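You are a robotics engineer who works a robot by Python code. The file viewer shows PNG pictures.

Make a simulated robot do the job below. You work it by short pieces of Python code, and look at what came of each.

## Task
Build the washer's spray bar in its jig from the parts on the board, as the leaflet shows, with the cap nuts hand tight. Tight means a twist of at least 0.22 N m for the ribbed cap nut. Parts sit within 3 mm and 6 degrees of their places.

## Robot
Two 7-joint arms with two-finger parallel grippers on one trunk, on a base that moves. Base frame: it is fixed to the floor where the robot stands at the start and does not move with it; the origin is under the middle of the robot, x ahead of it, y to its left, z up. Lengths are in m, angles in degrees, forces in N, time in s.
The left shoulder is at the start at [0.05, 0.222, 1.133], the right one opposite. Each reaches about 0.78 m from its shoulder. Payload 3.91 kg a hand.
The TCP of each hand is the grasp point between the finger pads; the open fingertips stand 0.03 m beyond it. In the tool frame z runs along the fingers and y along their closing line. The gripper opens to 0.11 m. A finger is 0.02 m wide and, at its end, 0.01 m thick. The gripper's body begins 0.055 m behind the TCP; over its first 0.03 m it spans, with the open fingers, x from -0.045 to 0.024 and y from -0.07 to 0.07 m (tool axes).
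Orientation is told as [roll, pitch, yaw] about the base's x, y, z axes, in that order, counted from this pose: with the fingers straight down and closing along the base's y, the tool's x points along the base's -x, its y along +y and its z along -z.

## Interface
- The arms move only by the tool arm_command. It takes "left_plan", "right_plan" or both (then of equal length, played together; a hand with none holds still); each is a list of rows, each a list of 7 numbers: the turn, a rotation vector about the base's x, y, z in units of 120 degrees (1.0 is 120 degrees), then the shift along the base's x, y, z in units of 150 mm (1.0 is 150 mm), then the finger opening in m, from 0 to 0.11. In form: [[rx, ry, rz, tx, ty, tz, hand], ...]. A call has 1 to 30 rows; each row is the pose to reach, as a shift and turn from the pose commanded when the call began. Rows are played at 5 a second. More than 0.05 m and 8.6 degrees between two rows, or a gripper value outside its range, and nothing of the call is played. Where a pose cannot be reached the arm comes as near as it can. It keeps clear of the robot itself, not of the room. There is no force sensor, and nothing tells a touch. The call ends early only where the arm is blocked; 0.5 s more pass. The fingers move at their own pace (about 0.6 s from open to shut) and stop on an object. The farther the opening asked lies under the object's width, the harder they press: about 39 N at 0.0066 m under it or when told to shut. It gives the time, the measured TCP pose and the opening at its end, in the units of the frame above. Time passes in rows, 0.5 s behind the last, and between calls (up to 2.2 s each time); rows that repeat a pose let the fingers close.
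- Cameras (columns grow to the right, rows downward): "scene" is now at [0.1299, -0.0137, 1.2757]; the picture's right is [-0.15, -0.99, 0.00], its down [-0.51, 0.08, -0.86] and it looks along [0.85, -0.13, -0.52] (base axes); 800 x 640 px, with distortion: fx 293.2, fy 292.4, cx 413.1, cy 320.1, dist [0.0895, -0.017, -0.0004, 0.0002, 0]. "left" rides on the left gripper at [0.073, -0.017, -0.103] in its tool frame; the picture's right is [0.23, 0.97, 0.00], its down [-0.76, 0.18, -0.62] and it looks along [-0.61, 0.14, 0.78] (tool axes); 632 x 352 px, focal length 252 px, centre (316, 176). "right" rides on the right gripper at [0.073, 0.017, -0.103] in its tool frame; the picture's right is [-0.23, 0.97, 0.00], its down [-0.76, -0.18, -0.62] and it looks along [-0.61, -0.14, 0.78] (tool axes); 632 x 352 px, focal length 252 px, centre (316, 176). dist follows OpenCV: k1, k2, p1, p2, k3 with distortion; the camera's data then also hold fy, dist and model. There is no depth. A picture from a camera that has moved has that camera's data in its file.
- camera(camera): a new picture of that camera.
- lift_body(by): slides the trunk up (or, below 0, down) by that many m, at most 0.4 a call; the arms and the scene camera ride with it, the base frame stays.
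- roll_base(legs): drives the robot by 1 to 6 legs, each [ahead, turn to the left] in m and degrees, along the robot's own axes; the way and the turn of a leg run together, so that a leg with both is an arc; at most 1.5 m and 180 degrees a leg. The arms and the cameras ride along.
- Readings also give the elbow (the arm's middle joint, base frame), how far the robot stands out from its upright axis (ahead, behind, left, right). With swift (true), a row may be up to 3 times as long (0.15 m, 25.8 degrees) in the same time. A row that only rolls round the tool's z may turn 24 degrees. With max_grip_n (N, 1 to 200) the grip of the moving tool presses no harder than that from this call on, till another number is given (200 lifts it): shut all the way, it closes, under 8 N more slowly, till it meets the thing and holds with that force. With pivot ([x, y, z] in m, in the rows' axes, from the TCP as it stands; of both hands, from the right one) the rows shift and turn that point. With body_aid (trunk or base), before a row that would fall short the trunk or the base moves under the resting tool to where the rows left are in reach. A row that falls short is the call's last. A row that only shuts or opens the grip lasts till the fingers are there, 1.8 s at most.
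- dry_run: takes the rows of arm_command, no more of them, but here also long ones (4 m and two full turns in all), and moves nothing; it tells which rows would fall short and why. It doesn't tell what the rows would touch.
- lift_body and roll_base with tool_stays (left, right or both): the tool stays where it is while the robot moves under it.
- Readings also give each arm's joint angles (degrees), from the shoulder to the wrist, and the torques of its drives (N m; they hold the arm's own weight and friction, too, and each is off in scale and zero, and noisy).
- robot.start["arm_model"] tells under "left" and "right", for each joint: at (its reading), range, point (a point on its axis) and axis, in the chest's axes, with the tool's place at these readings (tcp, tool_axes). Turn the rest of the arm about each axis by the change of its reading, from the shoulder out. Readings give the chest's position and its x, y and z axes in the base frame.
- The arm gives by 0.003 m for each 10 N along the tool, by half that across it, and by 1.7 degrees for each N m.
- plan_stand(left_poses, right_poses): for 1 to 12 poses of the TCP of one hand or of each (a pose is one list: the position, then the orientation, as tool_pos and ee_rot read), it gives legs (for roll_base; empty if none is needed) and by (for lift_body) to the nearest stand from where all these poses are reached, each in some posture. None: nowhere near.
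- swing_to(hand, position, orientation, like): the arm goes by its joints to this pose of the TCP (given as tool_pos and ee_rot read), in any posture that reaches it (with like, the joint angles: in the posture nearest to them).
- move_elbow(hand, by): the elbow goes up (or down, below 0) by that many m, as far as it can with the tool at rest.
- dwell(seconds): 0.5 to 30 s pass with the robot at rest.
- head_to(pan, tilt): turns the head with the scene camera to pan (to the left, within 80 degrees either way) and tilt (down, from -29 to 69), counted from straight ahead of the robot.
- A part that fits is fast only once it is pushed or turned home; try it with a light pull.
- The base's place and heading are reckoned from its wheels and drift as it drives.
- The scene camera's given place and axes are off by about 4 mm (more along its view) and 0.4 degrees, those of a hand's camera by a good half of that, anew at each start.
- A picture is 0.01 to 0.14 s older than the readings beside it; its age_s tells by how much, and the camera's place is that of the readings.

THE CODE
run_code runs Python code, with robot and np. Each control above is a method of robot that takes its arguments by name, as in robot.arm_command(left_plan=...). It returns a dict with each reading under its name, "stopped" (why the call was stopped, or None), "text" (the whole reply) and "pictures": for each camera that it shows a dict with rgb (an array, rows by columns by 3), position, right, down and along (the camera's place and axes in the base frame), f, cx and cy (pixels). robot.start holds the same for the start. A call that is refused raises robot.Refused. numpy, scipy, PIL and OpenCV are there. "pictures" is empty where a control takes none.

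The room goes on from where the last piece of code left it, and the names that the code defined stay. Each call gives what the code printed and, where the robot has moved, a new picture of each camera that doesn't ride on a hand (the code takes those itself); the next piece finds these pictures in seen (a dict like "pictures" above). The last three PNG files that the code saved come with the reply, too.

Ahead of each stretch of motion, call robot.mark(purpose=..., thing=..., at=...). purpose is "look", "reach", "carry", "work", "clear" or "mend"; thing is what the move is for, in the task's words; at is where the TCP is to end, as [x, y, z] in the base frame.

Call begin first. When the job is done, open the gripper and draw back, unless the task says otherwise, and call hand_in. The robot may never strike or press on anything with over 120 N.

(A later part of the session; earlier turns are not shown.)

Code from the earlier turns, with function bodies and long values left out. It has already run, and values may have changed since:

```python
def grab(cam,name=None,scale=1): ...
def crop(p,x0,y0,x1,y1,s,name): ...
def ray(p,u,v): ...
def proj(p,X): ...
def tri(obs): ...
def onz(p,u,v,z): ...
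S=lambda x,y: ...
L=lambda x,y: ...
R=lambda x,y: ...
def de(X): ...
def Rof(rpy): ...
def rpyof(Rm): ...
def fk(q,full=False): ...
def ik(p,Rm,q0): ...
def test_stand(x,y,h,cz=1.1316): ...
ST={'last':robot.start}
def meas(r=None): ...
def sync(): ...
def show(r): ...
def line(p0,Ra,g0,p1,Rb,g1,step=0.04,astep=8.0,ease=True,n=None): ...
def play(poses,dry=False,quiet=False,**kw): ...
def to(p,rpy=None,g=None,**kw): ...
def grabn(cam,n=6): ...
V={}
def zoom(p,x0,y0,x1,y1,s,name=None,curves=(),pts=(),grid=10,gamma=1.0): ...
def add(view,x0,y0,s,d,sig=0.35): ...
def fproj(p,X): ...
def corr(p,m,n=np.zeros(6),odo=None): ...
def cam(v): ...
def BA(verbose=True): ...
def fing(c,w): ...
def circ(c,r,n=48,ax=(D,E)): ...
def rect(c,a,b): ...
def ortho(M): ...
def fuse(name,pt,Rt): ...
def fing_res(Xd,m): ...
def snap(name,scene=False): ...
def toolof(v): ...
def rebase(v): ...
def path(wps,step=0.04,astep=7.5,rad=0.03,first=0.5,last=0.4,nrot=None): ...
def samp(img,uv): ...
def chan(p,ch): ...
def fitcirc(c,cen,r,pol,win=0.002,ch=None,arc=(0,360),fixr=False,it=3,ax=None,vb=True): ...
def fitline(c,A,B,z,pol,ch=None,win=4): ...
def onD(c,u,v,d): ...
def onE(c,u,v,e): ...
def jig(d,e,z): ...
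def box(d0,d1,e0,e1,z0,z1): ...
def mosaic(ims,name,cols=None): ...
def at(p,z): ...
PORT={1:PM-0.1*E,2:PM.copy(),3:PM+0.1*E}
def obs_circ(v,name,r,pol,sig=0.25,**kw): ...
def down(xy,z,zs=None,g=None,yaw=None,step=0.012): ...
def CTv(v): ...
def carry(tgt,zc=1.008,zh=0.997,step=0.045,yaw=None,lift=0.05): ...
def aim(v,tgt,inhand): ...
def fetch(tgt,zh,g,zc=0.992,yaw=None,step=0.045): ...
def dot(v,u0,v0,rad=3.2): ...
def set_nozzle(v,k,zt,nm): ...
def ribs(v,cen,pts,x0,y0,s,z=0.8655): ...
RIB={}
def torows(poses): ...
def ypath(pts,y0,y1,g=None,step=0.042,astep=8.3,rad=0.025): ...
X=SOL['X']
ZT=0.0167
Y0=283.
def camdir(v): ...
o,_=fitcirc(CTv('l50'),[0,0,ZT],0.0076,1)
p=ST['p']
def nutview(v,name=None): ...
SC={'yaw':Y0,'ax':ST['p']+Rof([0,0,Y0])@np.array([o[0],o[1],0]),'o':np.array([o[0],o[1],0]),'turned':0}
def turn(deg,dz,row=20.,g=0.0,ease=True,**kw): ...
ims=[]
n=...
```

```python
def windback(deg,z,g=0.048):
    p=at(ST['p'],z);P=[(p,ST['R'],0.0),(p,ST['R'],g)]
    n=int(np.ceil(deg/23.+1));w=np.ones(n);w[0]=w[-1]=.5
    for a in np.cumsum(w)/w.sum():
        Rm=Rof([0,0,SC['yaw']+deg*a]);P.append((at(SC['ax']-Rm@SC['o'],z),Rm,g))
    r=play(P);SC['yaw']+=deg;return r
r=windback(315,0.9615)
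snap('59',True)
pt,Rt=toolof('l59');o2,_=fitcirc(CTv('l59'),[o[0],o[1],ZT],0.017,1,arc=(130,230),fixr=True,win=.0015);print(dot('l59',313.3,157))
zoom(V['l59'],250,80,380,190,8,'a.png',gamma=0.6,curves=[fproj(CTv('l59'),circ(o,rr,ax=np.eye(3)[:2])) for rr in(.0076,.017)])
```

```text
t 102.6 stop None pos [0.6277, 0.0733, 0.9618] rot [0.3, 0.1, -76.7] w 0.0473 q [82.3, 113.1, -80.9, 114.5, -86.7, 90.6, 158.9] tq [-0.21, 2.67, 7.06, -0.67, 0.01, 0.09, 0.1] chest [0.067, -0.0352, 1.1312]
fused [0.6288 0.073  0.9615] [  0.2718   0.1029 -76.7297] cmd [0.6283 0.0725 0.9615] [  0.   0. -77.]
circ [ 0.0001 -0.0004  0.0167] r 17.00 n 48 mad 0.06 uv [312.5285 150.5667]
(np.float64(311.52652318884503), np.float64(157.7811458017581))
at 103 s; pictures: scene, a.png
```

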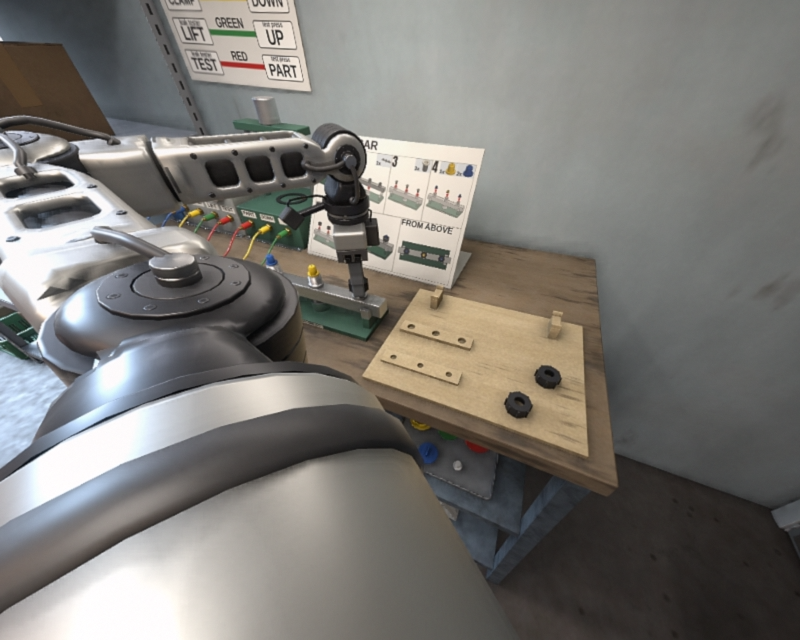

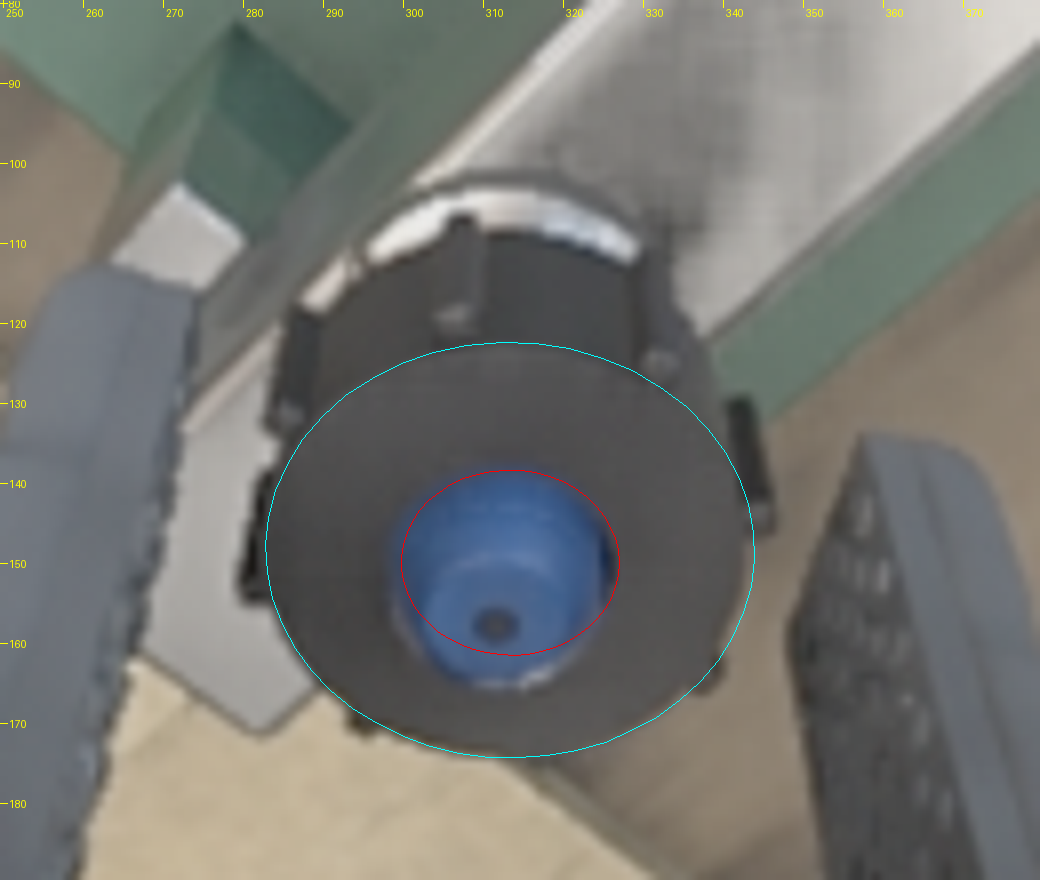

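```python
SC['ax']=SC['ax']+Rt@np.array([0,-0.0004,0])*[1,1,0]
Rm=Rof([0,0,SC['yaw']]);p=at(SC['ax']-Rm@SC['o'],0.9615)
r=play([(p,Rm,0.0)],max_grip_n=16)
n=60;ims=[]
for deg in(45,45,45,45,45,45,45):
    r=turn(deg,-deg/360*0.003,row=23,ease=False)
    snap(str(n));ims.append(nutview('l%d'%n).resize((390,390)));n+=1
    if r['stopped'] or abs(r['left_joint torques'][6]-0.07)>0.16: break
mosaic(ims,'a.png',4)
```

```text
t 103.5 stop None pos [0.6275, 0.0734, 0.962] rot [0.2, 0.2, -77.0] w 0.0363 q [82.2, 113.2, -80.8, 114.4, -86.6, 90.6, 158.7] tq [0.26, 2.45, 6.64, -0.48, 0.01, 0.08, 0.1] chest [0.0669, -0.0352, 1.1312]
t 104.3 stop None pos [0.6274, 0.0734, 0.9618] rot [0.1, 0.1, -121.5] w 0.0363 q [81.6, 113.2, -80.0, 114.4, -86.2, 90.6, 113.9] tq [0.54, 0.63, 7.65, -0.16, 0.08, -0.42, 0.07] chest [0.0691, -0.036, 1.1299]
turned 360 cmd z 0.9611 yaw lag 0.50 tq7 0.07
fused [0.628  0.0729 0.962 ] [   0.1082    0.0474 -121.5277] cmd [0.6277 0.0725 0.9611] [   0.    0. -122.]
dot 312.17 158.86 nozzle tip above nut top mm 8.65 y -0.60
t 105.2 stop None pos [0.6279, 0.0729, 0.9625] rot [0.1, 0.0, -166.8] w 0.0363 q [81.1, 113.3, -79.3, 114.3, -85.8, 90.7, 68.5] tq [0.21, 1.16, 7.77, -0.29, 0.19, -0.68, 0.07] chest [0.0686, -0.0355, 1.1286]
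turned 405 cmd z 0.9608 yaw lag 0.20 tq7 0.07
fused [0.6286 0.0723 0.962 ] [   0.0602   -0.0267 -166.867 ] cmd [0.6275 0.0727 0.9607] [   0.    0. -167.]
dot 312.5 159.81 nozzle tip above nut top mm 9.48 y -0.41
t 105.9 stop None pos [0.6278, 0.0732, 0.9622] rot [0.2, 0.1, 148.2] w 0.0363 q [84.6, 113.2, -82.4, 114.3, -86.9, 91.4, 23.6] tq [0.2, 0.43, 7.56, 0.15, 0.16, -0.57, 0.08] chest [0.0675, -0.0357, 1.132]
turned 450 cmd z 0.9604 yaw lag 0.20 tq7 0.08
fused [0.6278 0.0725 0.9622] [  0.1866   0.0879 148.2119] cmd [0.6276 0.073  0.9604] [  0.   0. 148.]
dot 313.2 160.06 nozzle tip above nut top mm 9.58 y -0.03
t 106.9 stop None pos [0.6281, 0.0733, 0.962] rot [0.2, 0.0, 102.9] w 0.0363 q [83.6, 113.1, -81.2, 114.1, -86.4, 91.7, -21.8] tq [0.58, 0.15, 7.16, -0.18, 0.18, -0.79, 0.02] chest [0.0682, -0.0354, 1.1281]
turned 495 cmd z 0.96 yaw lag -0.10 tq7 0.02
fused [0.6283 0.0734 0.9622] [  0.2126   0.0078 102.907 ] cmd [0.6278 0.0731 0.96  ] [  0.   0. 103.]
dot 313.96 160.03 nozzle tip above nut top mm 9.42 y 0.37
t 109.9 stop None pos [0.6278, 0.0731, 0.9621] rot [0.2, 0.0, 58.1] w 0.0363 q [80.0, 113.2, -78.7, 114.1, -85.5, 90.5, -66.6] tq [1.4, 1.68, 7.77, -0.02, 0.24, -0.91, 0.04] chest [0.0685, -0.0351, 1.128]
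turned 540 cmd z 0.9596 yaw lag 0.10 tq7 0.04
fused [0.6287 0.0723 0.9618] [ 0.2396 -0.0224 58.042 ] cmd [0.6281 0.0731 0.9596] [ 0.  0. 58.]
dot 314.27 159.69 nozzle tip above nut top mm 9.05 y 0.54
t 110.7 stop None pos [0.6275, 0.073, 0.9618] rot [0.1, 0.0, 13.2] w 0.0363 q [82.8, 113.0, -80.4, 114.2, -86.3, 91.6, -111.3] tq [0.14, 0.69, 6.5, 0.0, 0.34, -0.62, 0.08] chest [0.0677, -0.0353, 1.1263]
turned 585 cmd z 0.9592 yaw lag 0.20 tq7 0.08
fused [0.6287 0.0731 0.9608] [ 0.1219  0.0056 13.1783] cmd [0.6282 0.0729 0.9592] [ 0.  0. 13.]
dot 313.66 159.66 nozzle tip above nut top mm 9.13 y 0.21
t 111.5 stop None pos [0.6279, 0.0723, 0.9615] rot [0.1, 0.1, -31.8] w 0.0363 q [81.9, 113.1, -79.5, 114.2, -86.0, 91.5, -156.4] tq [0.44, 1.28, 6.66, -0.06, 0.23, -0.59, 0.03] chest [0.0679, -0.0353, 1.1259]
turned 630 cmd z 0.9589 yaw lag 0.20 tq7 0.03
fused [0.6284 0.0725 0.961 ] [  0.1512   0.0614 -31.887 ] cmd [0.6282 0.0726 0.9589] [  0.   0. -32.]
dot 313.04 159.81 nozzle tip above nut top mm 9.39 y -0.13
at 112 s; pictures: scene, a.png
```

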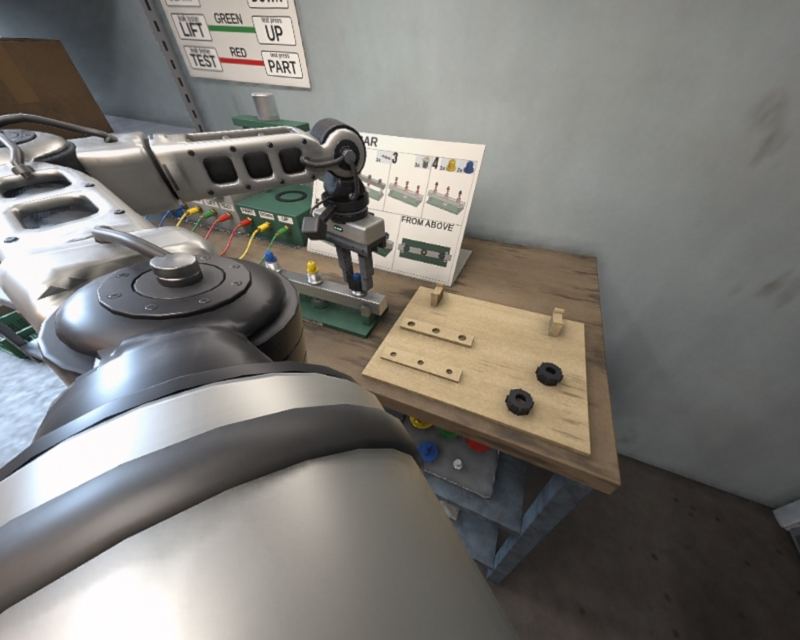

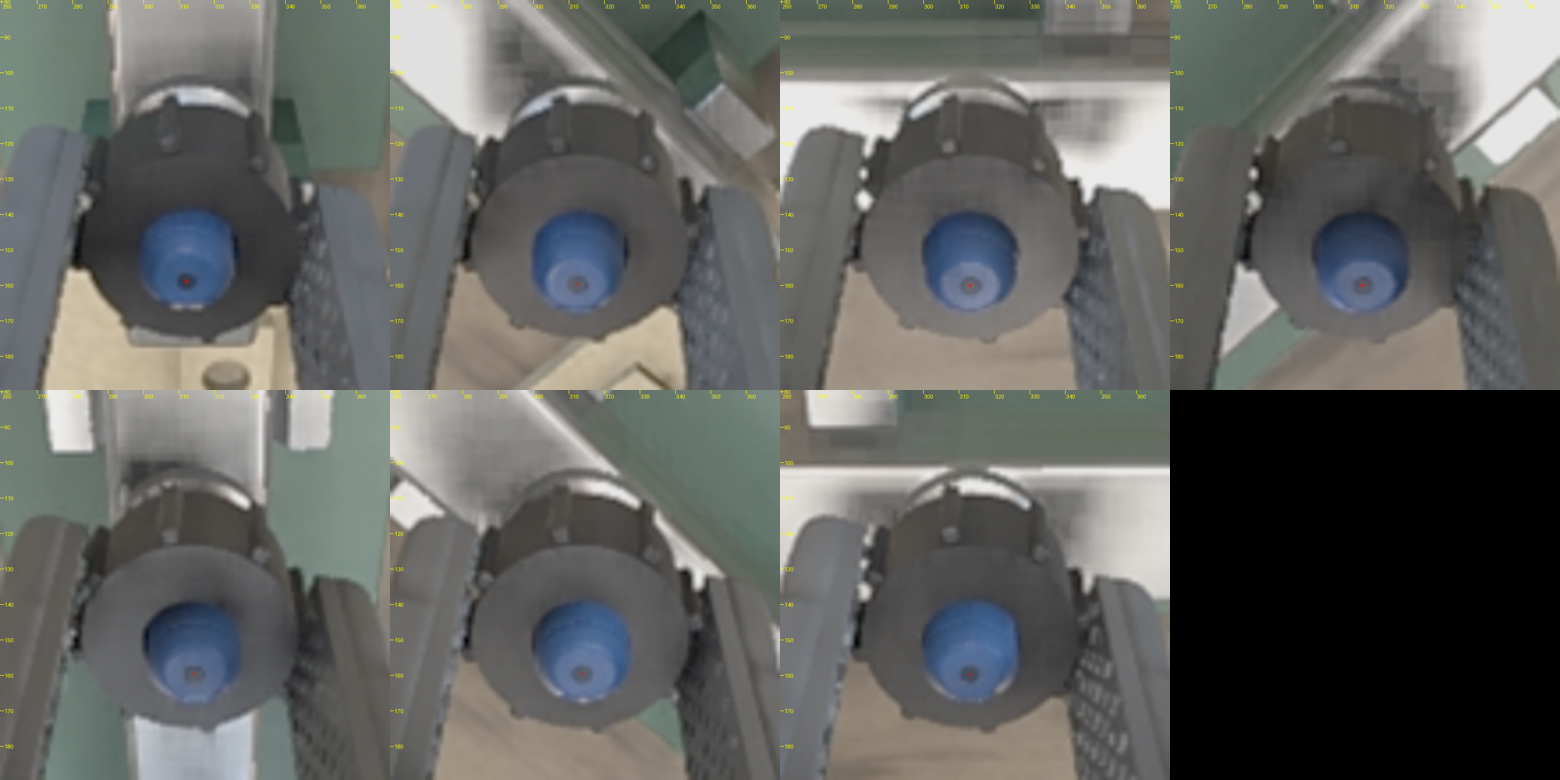

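```python
r=windback(315,0.9597)
Rm=Rof([0,0,SC['yaw']])
r=play([(ST['p'],Rm,0.0)],max_grip_n=16)
n=70;ims=[]
for deg in(45,45,45,45,45,45,45):
    r=turn(deg,-deg/360*0.002,row=23,ease=False)
    snap(str(n));ims.append(nutview('l%d'%n).resize((390,390)));n+=1
    if r['stopped'] or abs(r['left_joint torques'][6]-0.06)>0.13: break
mosaic(ims,'a.png',4)
```

```text
t 115.6 stop None pos [0.6278, 0.0726, 0.961] rot [0.3, 0.3, -76.4] w 0.0474 q [74.2, 113.7, -74.4, 114.3, -84.2, 88.5, 159.0] tq [0.09, 3.95, 6.83, -1.01, -0.04, 0.04, 0.08] chest [0.068, -0.0356, 1.1256]
t 116.5 stop None pos [0.6276, 0.0725, 0.9608] rot [0.3, 0.2, -76.8] w 0.0364 q [74.2, 113.7, -74.4, 114.4, -84.2, 88.5, 158.7] tq [0.54, 4.49, 6.68, -0.8, -0.07, 0.01, 0.17] chest [0.068, -0.0355, 1.1256]
t 117.3 stop None pos [0.6273, 0.073, 0.9602] rot [0.3, 0.2, -121.8] w 0.0364 q [76.8, 113.7, -76.9, 114.7, -85.1, 88.5, 113.8] tq [0.01, 3.62, 7.32, -0.35, -0.11, 0.1, 0.14] chest [0.0683, -0.0361, 1.1277]
turned 675 cmd z 0.9594 yaw lag 0.20 tq7 0.14
fused [0.6282 0.0726 0.9594] [   0.2808    0.2533 -121.8193] cmd [0.6277 0.0725 0.9595] [   0.    0. -122.]
dot 312.44 159.67 nozzle tip above nut top mm 9.36 y -0.45
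t 118.1 stop None pos [0.6272, 0.073, 0.9606] rot [0.3, 0.2, -166.8] w 0.0364 q [76.6, 113.9, -76.5, 114.6, -84.7, 88.5, 68.5] tq [0.3, 3.17, 7.64, -0.61, -0.09, -0.19, 0.11] chest [0.0676, -0.0357, 1.127]
turned 720 cmd z 0.9592 yaw lag 0.20 tq7 0.11
fused [0.6277 0.0732 0.961 ] [   0.2333    0.2215 -166.8858] cmd [0.6275 0.0727 0.9592] [   0.    0. -167.]
dot 312.85 160.75 nozzle tip above nut top mm 10.29 y -0.22
t 118.9 stop None pos [0.6269, 0.074, 0.9605] rot [0.3, 0.2, 148.3] w 0.0364 q [79.5, 113.7, -79.0, 114.4, -85.4, 89.3, 23.4] tq [0.03, 1.64, 7.96, -0.12, 0.27, -0.64, 0.04] chest [0.0679, -0.0355, 1.1288]
turned 765 cmd z 0.959 yaw lag 0.30 tq7 0.04
fused [0.6269 0.0729 0.9602] [  0.2788   0.1595 148.2343] cmd [0.6276 0.073  0.959 ] [  0.   0. 148.]
dot 313.62 160.84 nozzle tip above nut top mm 10.23 y 0.20
t 119.9 stop None pos [0.6279, 0.074, 0.9608] rot [0.3, 0.3, 103.0] w 0.0364 q [81.6, 113.4, -80.9, 114.1, -86.1, 89.8, -22.0] tq [0.4, 1.04, 7.95, -0.52, 0.12, -0.64, -0.01] chest [0.0681, -0.035, 1.1319]
turned 810 cmd z 0.9587 yaw lag 0.00 tq7 -0.01
fused [0.6282 0.074  0.9611] [  0.276    0.1701 103.0118] cmd [0.6278 0.0731 0.9587] [  0.   0. 103.]
dot 314.46 160.93 nozzle tip above nut top mm 10.16 y 0.65
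t 120.7 stop None pos [0.6284, 0.0738, 0.9605] rot [0.2, 0.2, 58.1] w 0.0364 q [79.4, 113.3, -78.5, 113.9, -85.2, 90.0, -67.0] tq [-0.02, 1.39, 7.18, -0.22, 0.53, -0.33, 0.1] chest [0.069, -0.0357, 1.127]
turned 855 cmd z 0.9585 yaw lag 0.10 tq7 0.1
fused [0.6287 0.0736 0.9606] [ 0.19    0.1715 58.024 ] cmd [0.6281 0.0731 0.9585] [ 0.  0. 58.]
dot 314.65 160.48 nozzle tip above nut top mm 9.71 y 0.75
t 121.5 stop None pos [0.6275, 0.0725, 0.9593] rot [0.2, 0.1, 12.9] w 0.0364 q [81.5, 113.0, -80.5, 114.0, -86.3, 90.5, -111.8] tq [0.17, 0.7, 7.38, -0.01, 0.43, -0.25, 0.04] chest [0.0678, -0.0359, 1.1288]
turned 900 cmd z 0.9582 yaw lag -0.10 tq7 0.04
fused [0.6279 0.0732 0.9594] [ 0.2002  0.1196 12.8978] cmd [0.6282 0.0729 0.9582] [ 0.  0. 13.]
dot 314.22 160.22 nozzle tip above nut top mm 9.55 y 0.52
t 122.2 stop None pos [0.6293, 0.0731, 0.9588] rot [0.4, 0.0, -31.7] w 0.0364 q [80.4, 113.1, -79.3, 114.3, -86.1, 90.3, -156.1] tq [-0.14, 2.65, 6.57, -0.03, 0.35, 0.02, 0.03] chest [0.0691, -0.0358, 1.1275]
turned 945 cmd z 0.958 yaw lag 0.30 tq7 0.03
fused [0.6294 0.0734 0.9589] [  0.3315   0.0091 -31.7191] cmd [0.6282 0.0726 0.958 ] [  0.   0. -32.]
dot 313.34 160.32 nozzle tip above nut top mm 9.80 y 0.04
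at 122 s; pictures: scene, a.png
```

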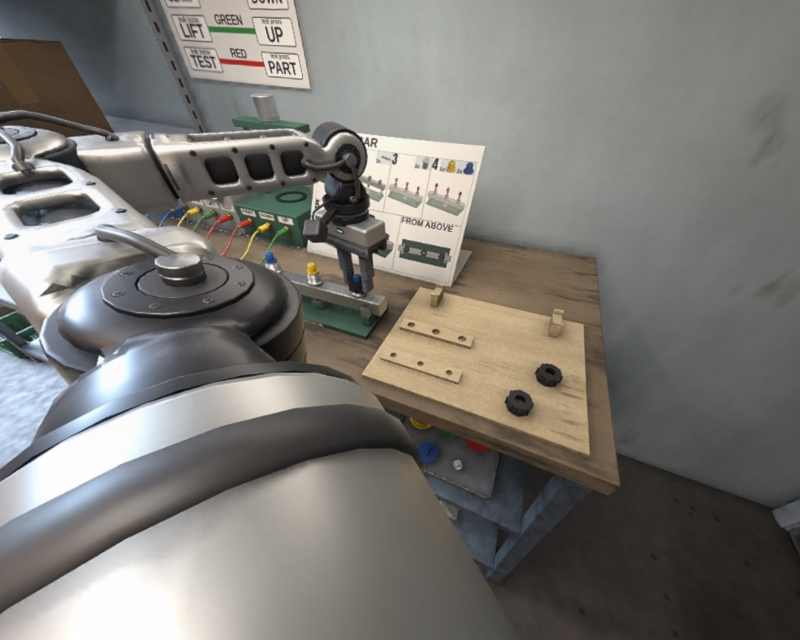

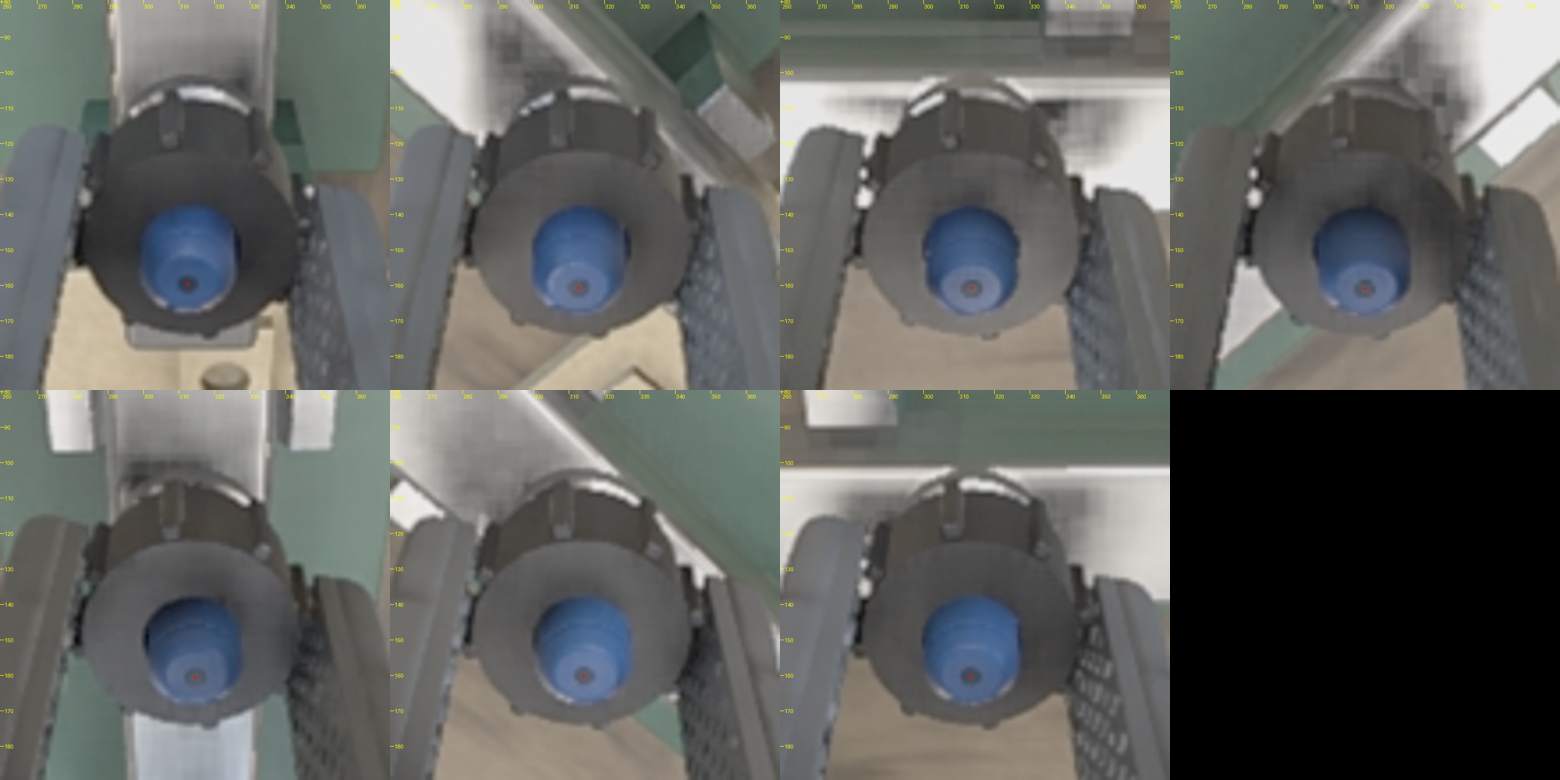

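```python
def protr(v):
    ct=CTv(v);cc,_=fitcirc(ct,[0.0003,0,ZT],0.0076,-1,arc=(-70,70),fixr=True,ch=[-1,0,1],win=.0015,vb=False)
    u,w=dot(v,313.3,158.5);d=ray(ct,u,w);k=(cc[0]-d[0][0])/d[1][0];q=d[0]+d[1]*k
    return (ZT-q[2])*1000,(q[1]-cc[1])*1000,cc[0]*1000
rows=[(54,0),(55,90),(56,180),(57,250),(58,315)]+[(60+i,360+45*i) for i in range(7)]+[(70+i,675+45*i) for i in range(7)]
dat=[]
for n,t in rows:
    h=protr('l%d'%n);y=np.radians(rpyof(V['l%d'%n]['tool'][1])[2]);dat.append([t,y,*h])
dat=np.array(dat);A=np.stack([np.ones(len(dat)),dat[:,0]/360,np.cos(dat[:,1]),np.sin(dat[:,1])],1)
k=np.linalg.lstsq(A,dat[:,2],rcond=None)[0];print(k)
print(np.round(np.c_[dat[:,0],dat[:,2]-A[:,2:]@k[2:],dat[:,2]-A@k,dat[:,3:]],2))
```

```text
[ 5.5786  2.0175 -0.6155 -0.2787]
[[  0.     5.46  -0.11  -0.2    0.35]
 [ 90.     6.05  -0.04  -0.06   0.23]
 [180.     6.4   -0.19   0.59  -0.15]
 [250.     7.14   0.16   0.07   0.18]
 [315.     7.43   0.09  -0.21   0.45]
 [360.     7.5   -0.1   -0.38  -0.04]
 [405.     7.85  -0.    -0.06  -0.29]
 [450.     8.12   0.02   0.28  -0.37]
 [495.     8.43   0.07   0.63  -0.4 ]
 [540.     8.62   0.02   0.32  -0.31]
 [585.     9.05   0.19  -0.04  -0.14]
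 [630.     9.17   0.06  -0.26  -0.04]
 [675.     9.35  -0.01  -0.39   0.73]
 [720.     9.89   0.27  -0.25   0.54]
 [765.     9.89   0.03   0.27   0.38]
 [810.    10.04  -0.08   0.68   0.18]
 [855.    10.18  -0.19   0.26   0.29]
 [900.    10.64   0.02   0.16   0.65]
 [945.    10.66  -0.21  -0.29   0.69]]
at 122 s; pictures: none, as the robot has not moved
```

```python
r=windback(315,0.9578)
Rm=Rof([0,0,SC['yaw']])
r=play([(ST['p'],Rm,0.0)],max_grip_n=16)
n=80;ims=[]
for deg in(45,45,23,22,23,22,45,45,45):
    r=turn(deg,-deg/360*0.002,row=23,ease=False)
    snap(str(n));ims.append(nutview('l%d'%n).resize((390,390)));print(protr('l%d'%n));n+=1
    if r['stopped'] or abs(r['left_joint torques'][6]-0.06)>0.13: break
mosaic(ims,'a.png',4)
```

```text
t 126.2 stop None pos [0.6272, 0.0733, 0.96] rot [0.2, 0.2, -76.7] w 0.0475 q [76.2, 113.6, -77.2, 114.6, -85.3, 87.8, 158.8] tq [-0.1, 3.75, 6.99, -1.03, 0.06, -0.02, 0.13] chest [0.0675, -0.0368, 1.1312]
t 127.1 stop None pos [0.6275, 0.0733, 0.96] rot [0.1, 0.2, -76.6] w 0.0364 q [76.1, 113.5, -77.2, 114.5, -85.3, 87.9, 158.9] tq [-0.14, 3.28, 6.98, -0.95, 0.05, 0.14, 0.1] chest [0.0676, -0.0368, 1.1312]
t 128.0 stop None pos [0.6271, 0.0734, 0.9598] rot [0.2, 0.2, -121.7] w 0.0364 q [79.9, 113.4, -80.4, 114.7, -86.5, 88.6, 114.0] tq [0.54, 3.26, 7.14, -0.71, 0.09, -0.01, 0.15] chest [0.0678, -0.0361, 1.1343]
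turned 990 cmd z 0.9576 yaw lag 0.30 tq7 0.15
fused [0.6283 0.0724 0.9597] [   0.2378    0.1991 -121.7701] cmd [0.6277 0.0725 0.9576] [   0.    0. -122.]
dot 312.69 161.29 nozzle tip above nut top mm 10.80 y -0.30
(np.float64(11.546056762184225), np.float64(-0.2997564399835467), np.float64(0.8669629334033151))
t 128.8 stop None pos [0.6271, 0.0725, 0.9595] rot [0.2, 0.2, -166.6] w 0.0364 q [79.7, 113.6, -80.1, 114.8, -86.2, 88.4, 68.8] tq [0.71, 3.01, 7.61, -0.36, -0.08, -0.14, 0.0] chest [0.0693, -0.0344, 1.1327]
turned 1035 cmd z 0.9573 yaw lag 0.40 tq7 0.0
fused [0.6279 0.0721 0.9587] [   0.1921    0.2275 -166.6369] cmd [0.6275 0.0727 0.9573] [   0.    0. -167.]
dot 313.2 161.9 nozzle tip above nut top mm 11.27 y -0.02
(np.float64(11.924773754501066), np.float64(-0.24269474209770311), np.float64(0.8074003120069665))
t 129.5 stop None pos [0.6271, 0.0729, 0.9593] rot [0.1, 0.2, 170.2] w 0.0364 q [78.7, 113.8, -79.5, 114.7, -85.8, 87.9, 45.5] tq [0.11, 3.34, 7.25, -0.31, 0.02, -0.2, -0.04] chest [0.0694, -0.0344, 1.1327]
turned 1058 cmd z 0.9572 yaw lag 0.20 tq7 -0.04
fused [0.6282 0.0726 0.9593] [  0.1738   0.2041 170.1773] cmd [0.6275 0.0728 0.9572] [  0.   0. 170.]
dot 313.39 161.95 nozzle tip above nut top mm 11.28 y 0.08
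(np.float64(11.386898341528665), np.float64(-0.15064073341558065), np.float64(0.7530103773092147))
t 130.1 stop None pos [0.6274, 0.074, 0.9601] rot [0.3, 0.2, 148.5] w 0.0364 q [82.5, 113.5, -83.1, 114.6, -87.1, 88.6, 23.8] tq [-0.05, 0.93, 6.78, -0.13, 0.1, -0.48, -0.06] chest [0.0683, -0.0355, 1.1379]
turned 1080 cmd z 0.957 yaw lag 0.50 tq7 -0.06
fused [0.6281 0.0732 0.9591] [  0.3311   0.1891 148.4273] cmd [0.6276 0.073  0.9571] [  0.   0. 148.]
dot 313.46 161.76 nozzle tip above nut top mm 11.10 y 0.11
(np.float64(11.429222092773049), np.float64(0.13712312908478966), np.float64(0.5843044519212058))
t 130.7 stop None pos [0.6277, 0.0743, 0.96] rot [0.2, 0.2, 125.7] w 0.0364 q [81.3, 113.5, -82.2, 114.4, -86.7, 88.2, 0.9] tq [0.57, 1.11, 7.54, 0.09, 0.28, -0.63, -0.2] chest [0.0684, -0.0355, 1.1378]
turned 1103 cmd z 0.9569 yaw lag 0.70 tq7 -0.2
fused [0.6279 0.0738 0.9592] [  0.2006   0.1881 125.6472] cmd [0.6277 0.0731 0.9569] [  0.   0. 125.]
dot 313.92 161.85 nozzle tip above nut top mm 11.10 y 0.36
(np.float64(11.31192422371121), np.float64(0.8835907242902431), np.float64(0.5053208966840382))
at 131 s; pictures: scene, a.png
```

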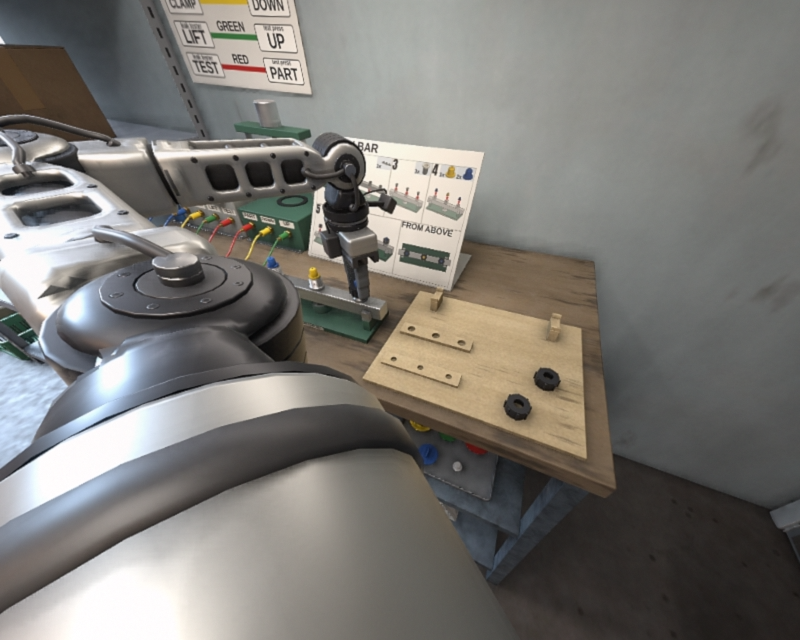

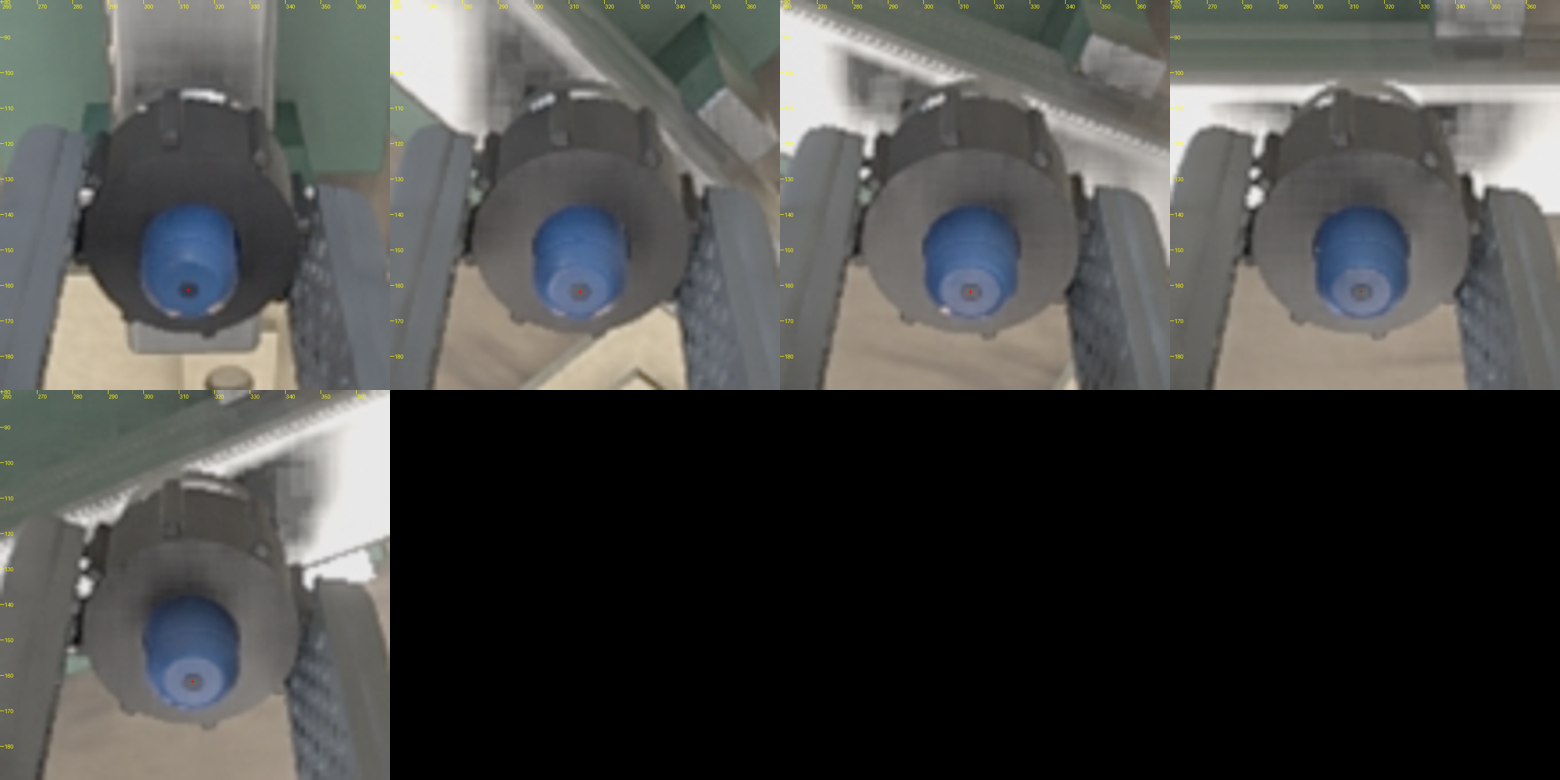

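```python
r=turn(16,0,row=23,ease=False)
snap('85',True);nutview('l85','a.png');print(protr('l85'))
```

```text
t 131.4 stop None pos [0.6279, 0.074, 0.96] rot [0.2, -0.1, 109.9] w 0.0366 q [80.2, 113.4, -80.5, 114.3, -86.1, 89.0, -14.9] tq [0.15, 0.89, 6.95, -0.39, 0.26, -0.63, -0.27] chest [0.0687, -0.0358, 1.133]
turned 1119 cmd z 0.9569 yaw lag 0.90 tq7 -0.27
fused [0.6281 0.073  0.9592] [  0.1628  -0.1185 109.8719] cmd [0.6278 0.0731 0.9569] [  0.   0. 109.]
dot 308.13 150.25 nozzle tip above nut top mm 1.04 y -2.97
(np.float64(10.9058118737023), np.float64(0.6856131992216221), np.float64(-0.048831617966846506))
at 131 s; pictures: scene, a.png
```

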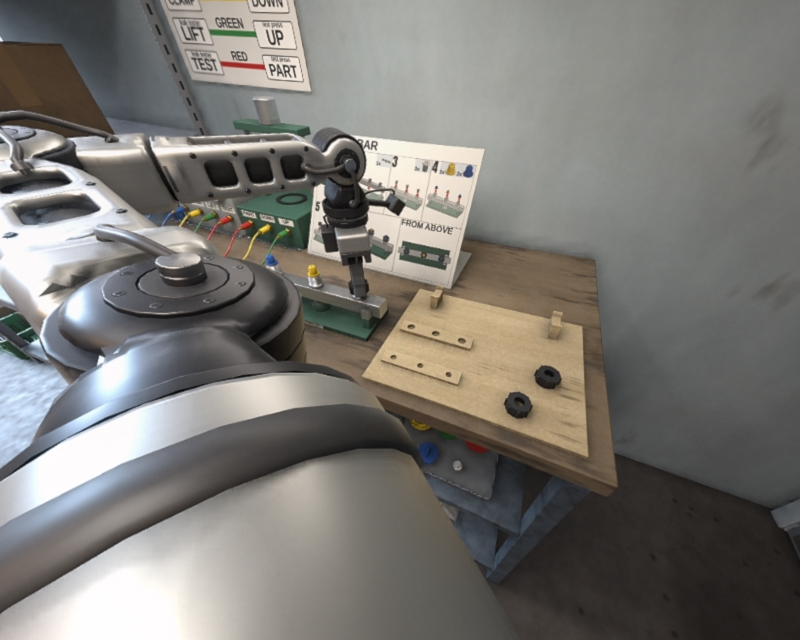

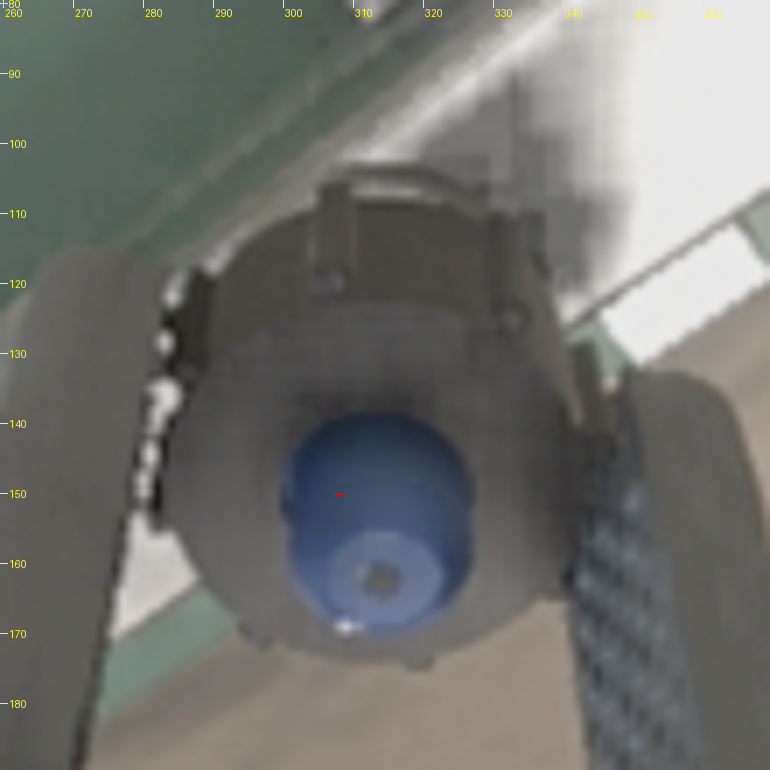

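```python
r=turn(10,0,row=23,ease=False)
snap('86',True)
mosaic([zoom(V[v],260,80,370,190,7,gamma=0.6) for v in('l85','l86')],'a.png')
```

```text
t 132.0 stop None pos [0.6276, 0.074, 0.9596] rot [0.2, 0.5, 99.7] w 0.037 q [79.9, 113.6, -80.4, 114.3, -85.8, 88.4, -25.3] tq [0.13, 1.83, 7.18, -0.48, -0.19, 0.13, -0.16] chest [0.0686, -0.0361, 1.1331]
turned 1129 cmd z 0.9569 yaw lag 0.70 tq7 -0.16
fused [0.6274 0.073  0.9586] [ 0.2538  0.4615 99.6666] cmd [0.6278 0.0731 0.9569] [ 0.  0. 99.]
at 132 s; pictures: scene, a.png
```

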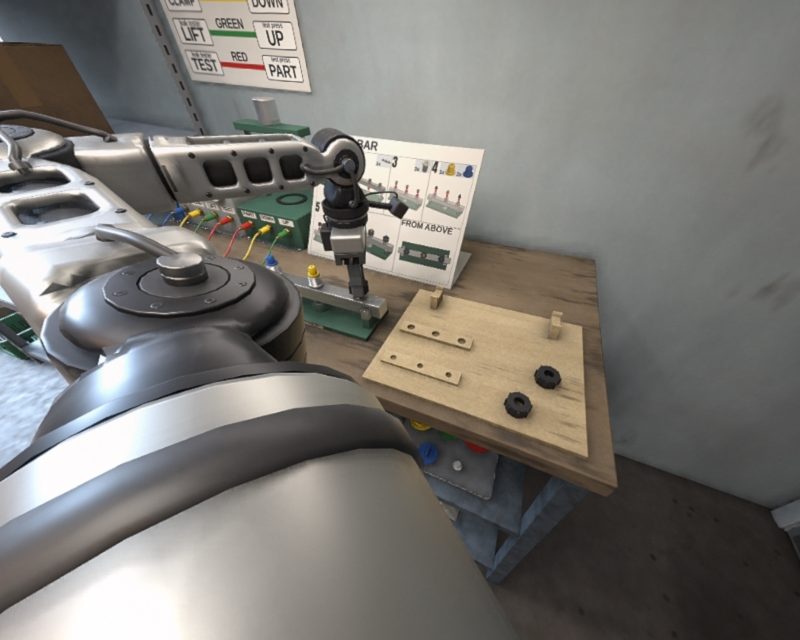

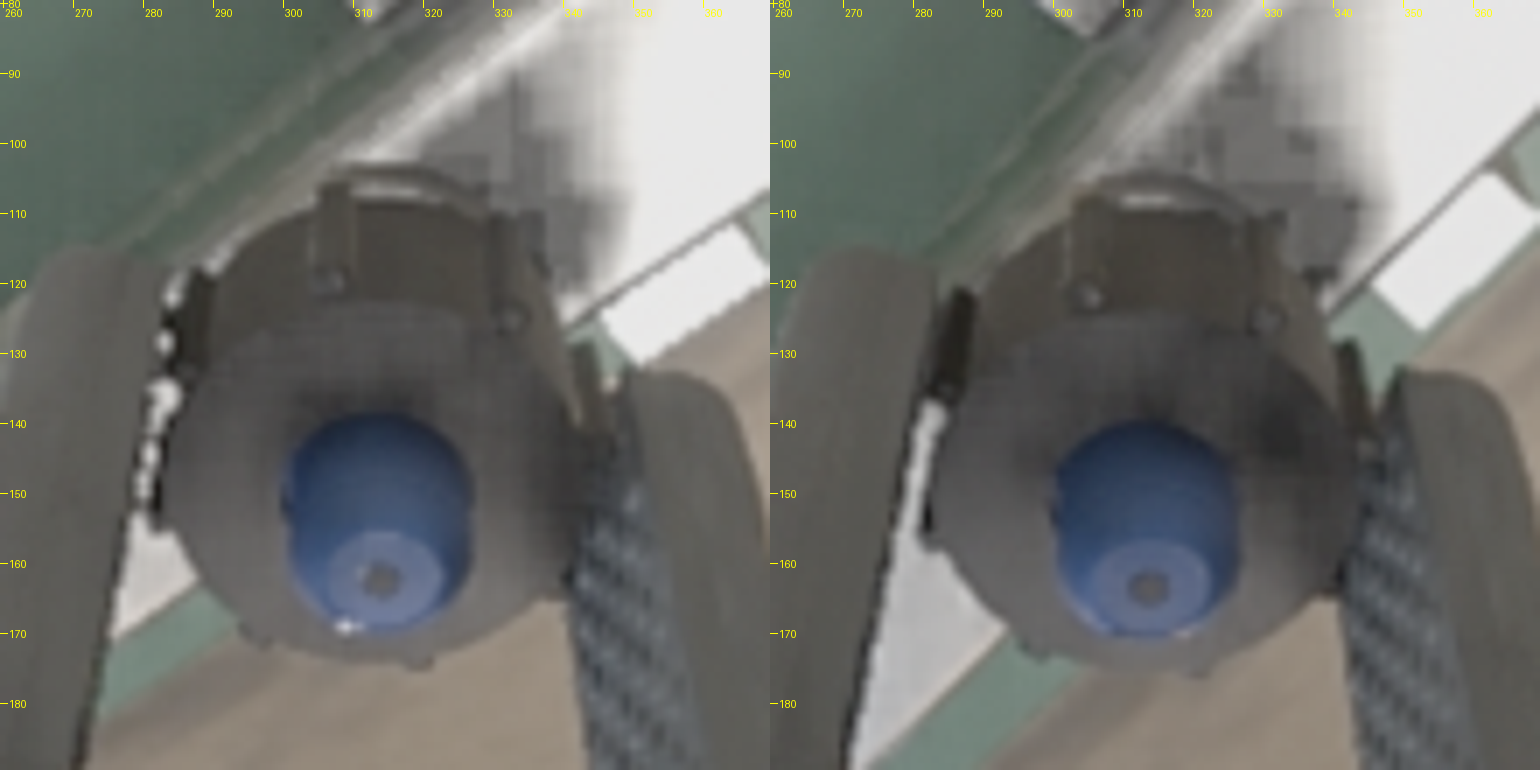

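```python
P=[(ST['p'],ST['R'],0.0)]
Rm=Rof([0,0,SC['yaw']-4]);P.append((ST['p'],Rm,0.0));Rm=Rof([0,0,SC['yaw']-9]);P.append((ST['p'],Rm,0.0))
r=play(P,max_grip_n=28);SC['yaw']-=9;SC['turned']+=9
print('yaw lag %.2f'%((r['left_ee_rot'][2]-SC['yaw']+180)%360-180))
snap('87',True)
mosaic([zoom(V[v],260,80,370,190,7,gamma=0.6) for v in('l86','l87')],'a.png')
```

```text
t 133.0 stop None pos [0.6275, 0.0739, 0.9595] rot [0.2, 0.3, 91.2] w 0.0367 q [79.5, 113.5, -80.1, 114.3, -85.8, 88.4, -33.7] tq [0.15, 2.43, 7.29, -0.51, -0.04, -0.08, -0.39] chest [0.0686, -0.0361, 1.1331]
yaw lag 1.20
fused [0.6281 0.0731 0.9593] [ 0.1707  0.2452 91.1975] cmd [0.6278 0.0731 0.9569] [ 0.  0. 90.]
at 133 s; pictures: scene, a.png
```

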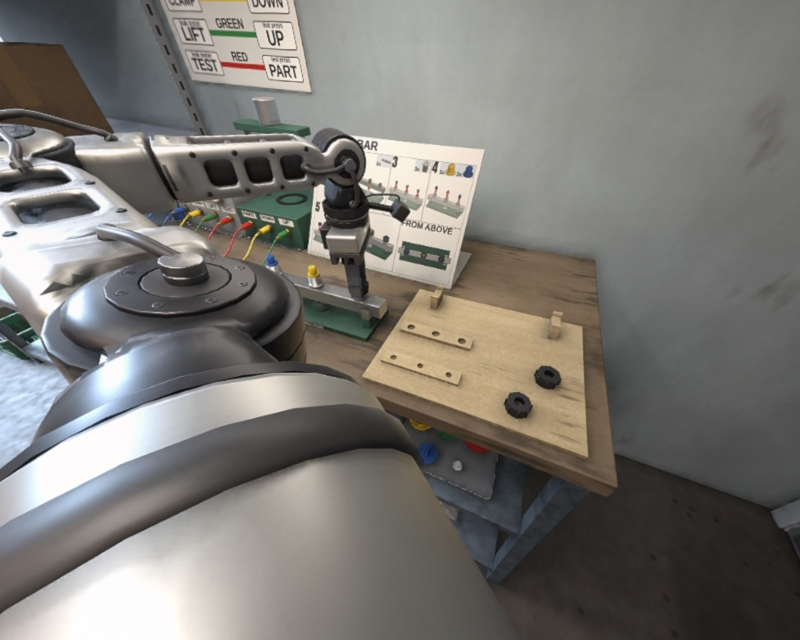

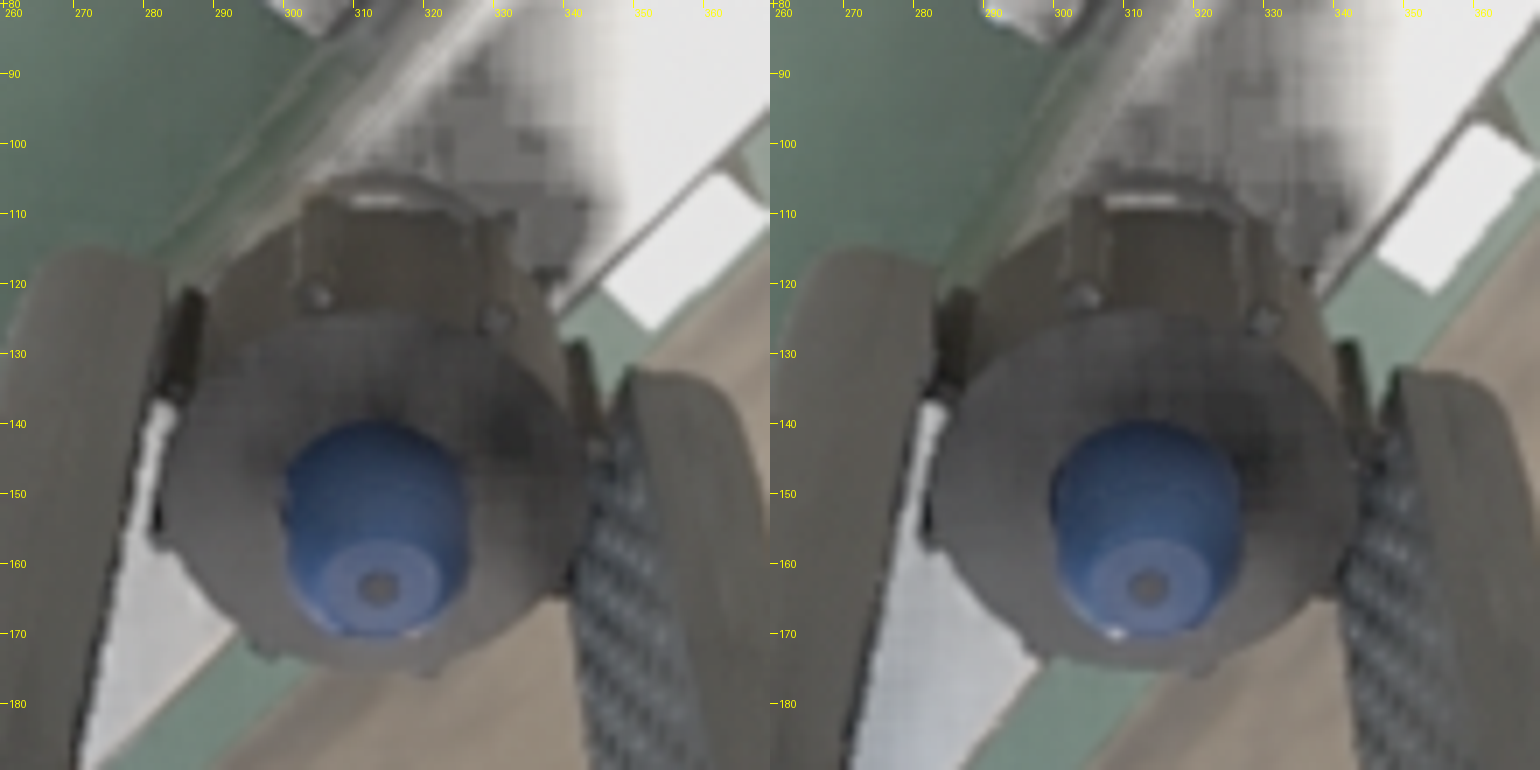

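```python
robot.mark(purpose="clear",thing="cap nut",at=at(PORT[1],1.0).round(4).tolist())
p=at(ST['p'],0.9585)
r=play([(p,Rof([0,0,SC['yaw']+1]),0.0),(p,Rof([0,0,SC['yaw']+1]),0.052)])
snap('88');ims=[zoom(V['l88'],250,70,380,200,6,gamma=0.6)]
yp=RIB['nut2']+22.5+135;t=X['nut2'];p=ST['p']
P=ypath([at(p,1.008),at(p+(t-p)*0.35,1.0),at(t,0.945),at(t,0.912)],SC['yaw']+1,yp,g=0.052);print(len(P),yp)
robot.mark(purpose="reach",thing="cap nut",at=at(t,0.884).round(4).tolist())
r=play(P);snap('89',True)
c=cam('l89');a,ra=fitcirc(c,X['nut2'],0.0075,1)
ims.append(zoom(V['l89'],250,70,380,200,6,gamma=0.7,curves=[fproj(c,circ(X['nut2'],rr)) for rr in(.0075,.017)]))
mosaic(ims,'a.png')
```

```text
t 133.6 stop None pos [0.6275, 0.0725, 0.9595] rot [0.2, 0.3, 91.5] w 0.0518 q [79.4, 113.5, -79.8, 114.3, -85.7, 88.6, -33.5] tq [0.02, 2.48, 7.0, -0.83, 0.01, 0.01, 0.07] chest [0.0687, -0.0361, 1.1331]
fused [0.6278 0.0723 0.9595] [ 0.1503  0.2812 91.3427] cmd [0.6278 0.0731 0.9585] [ 0.  0. 91.]
12 178.4070708700371
t 136.4 stop None pos [0.4985, -0.2631, 0.9133] rot [-0.1, 0.1, 178.7] w 0.0518 q [74.5, 49.3, -76.4, 104.8, -99.4, 94.2, 106.6] tq [7.21, 2.21, 7.14, 0.65, -0.08, -0.06, 0.07] chest [0.0687, -0.0354, 1.1367]
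fused [ 0.499  -0.2638  0.9134] [ -0.0136   0.0804 178.6103] cmd [ 0.4982 -0.2634  0.912 ] [  0.       0.     178.4071]
circ [ 0.4973 -0.2636  0.867 ] r 7.63 n 72 mad 0.05 uv [312.6743 128.5065]
at 136 s; pictures: scene, a.png
```

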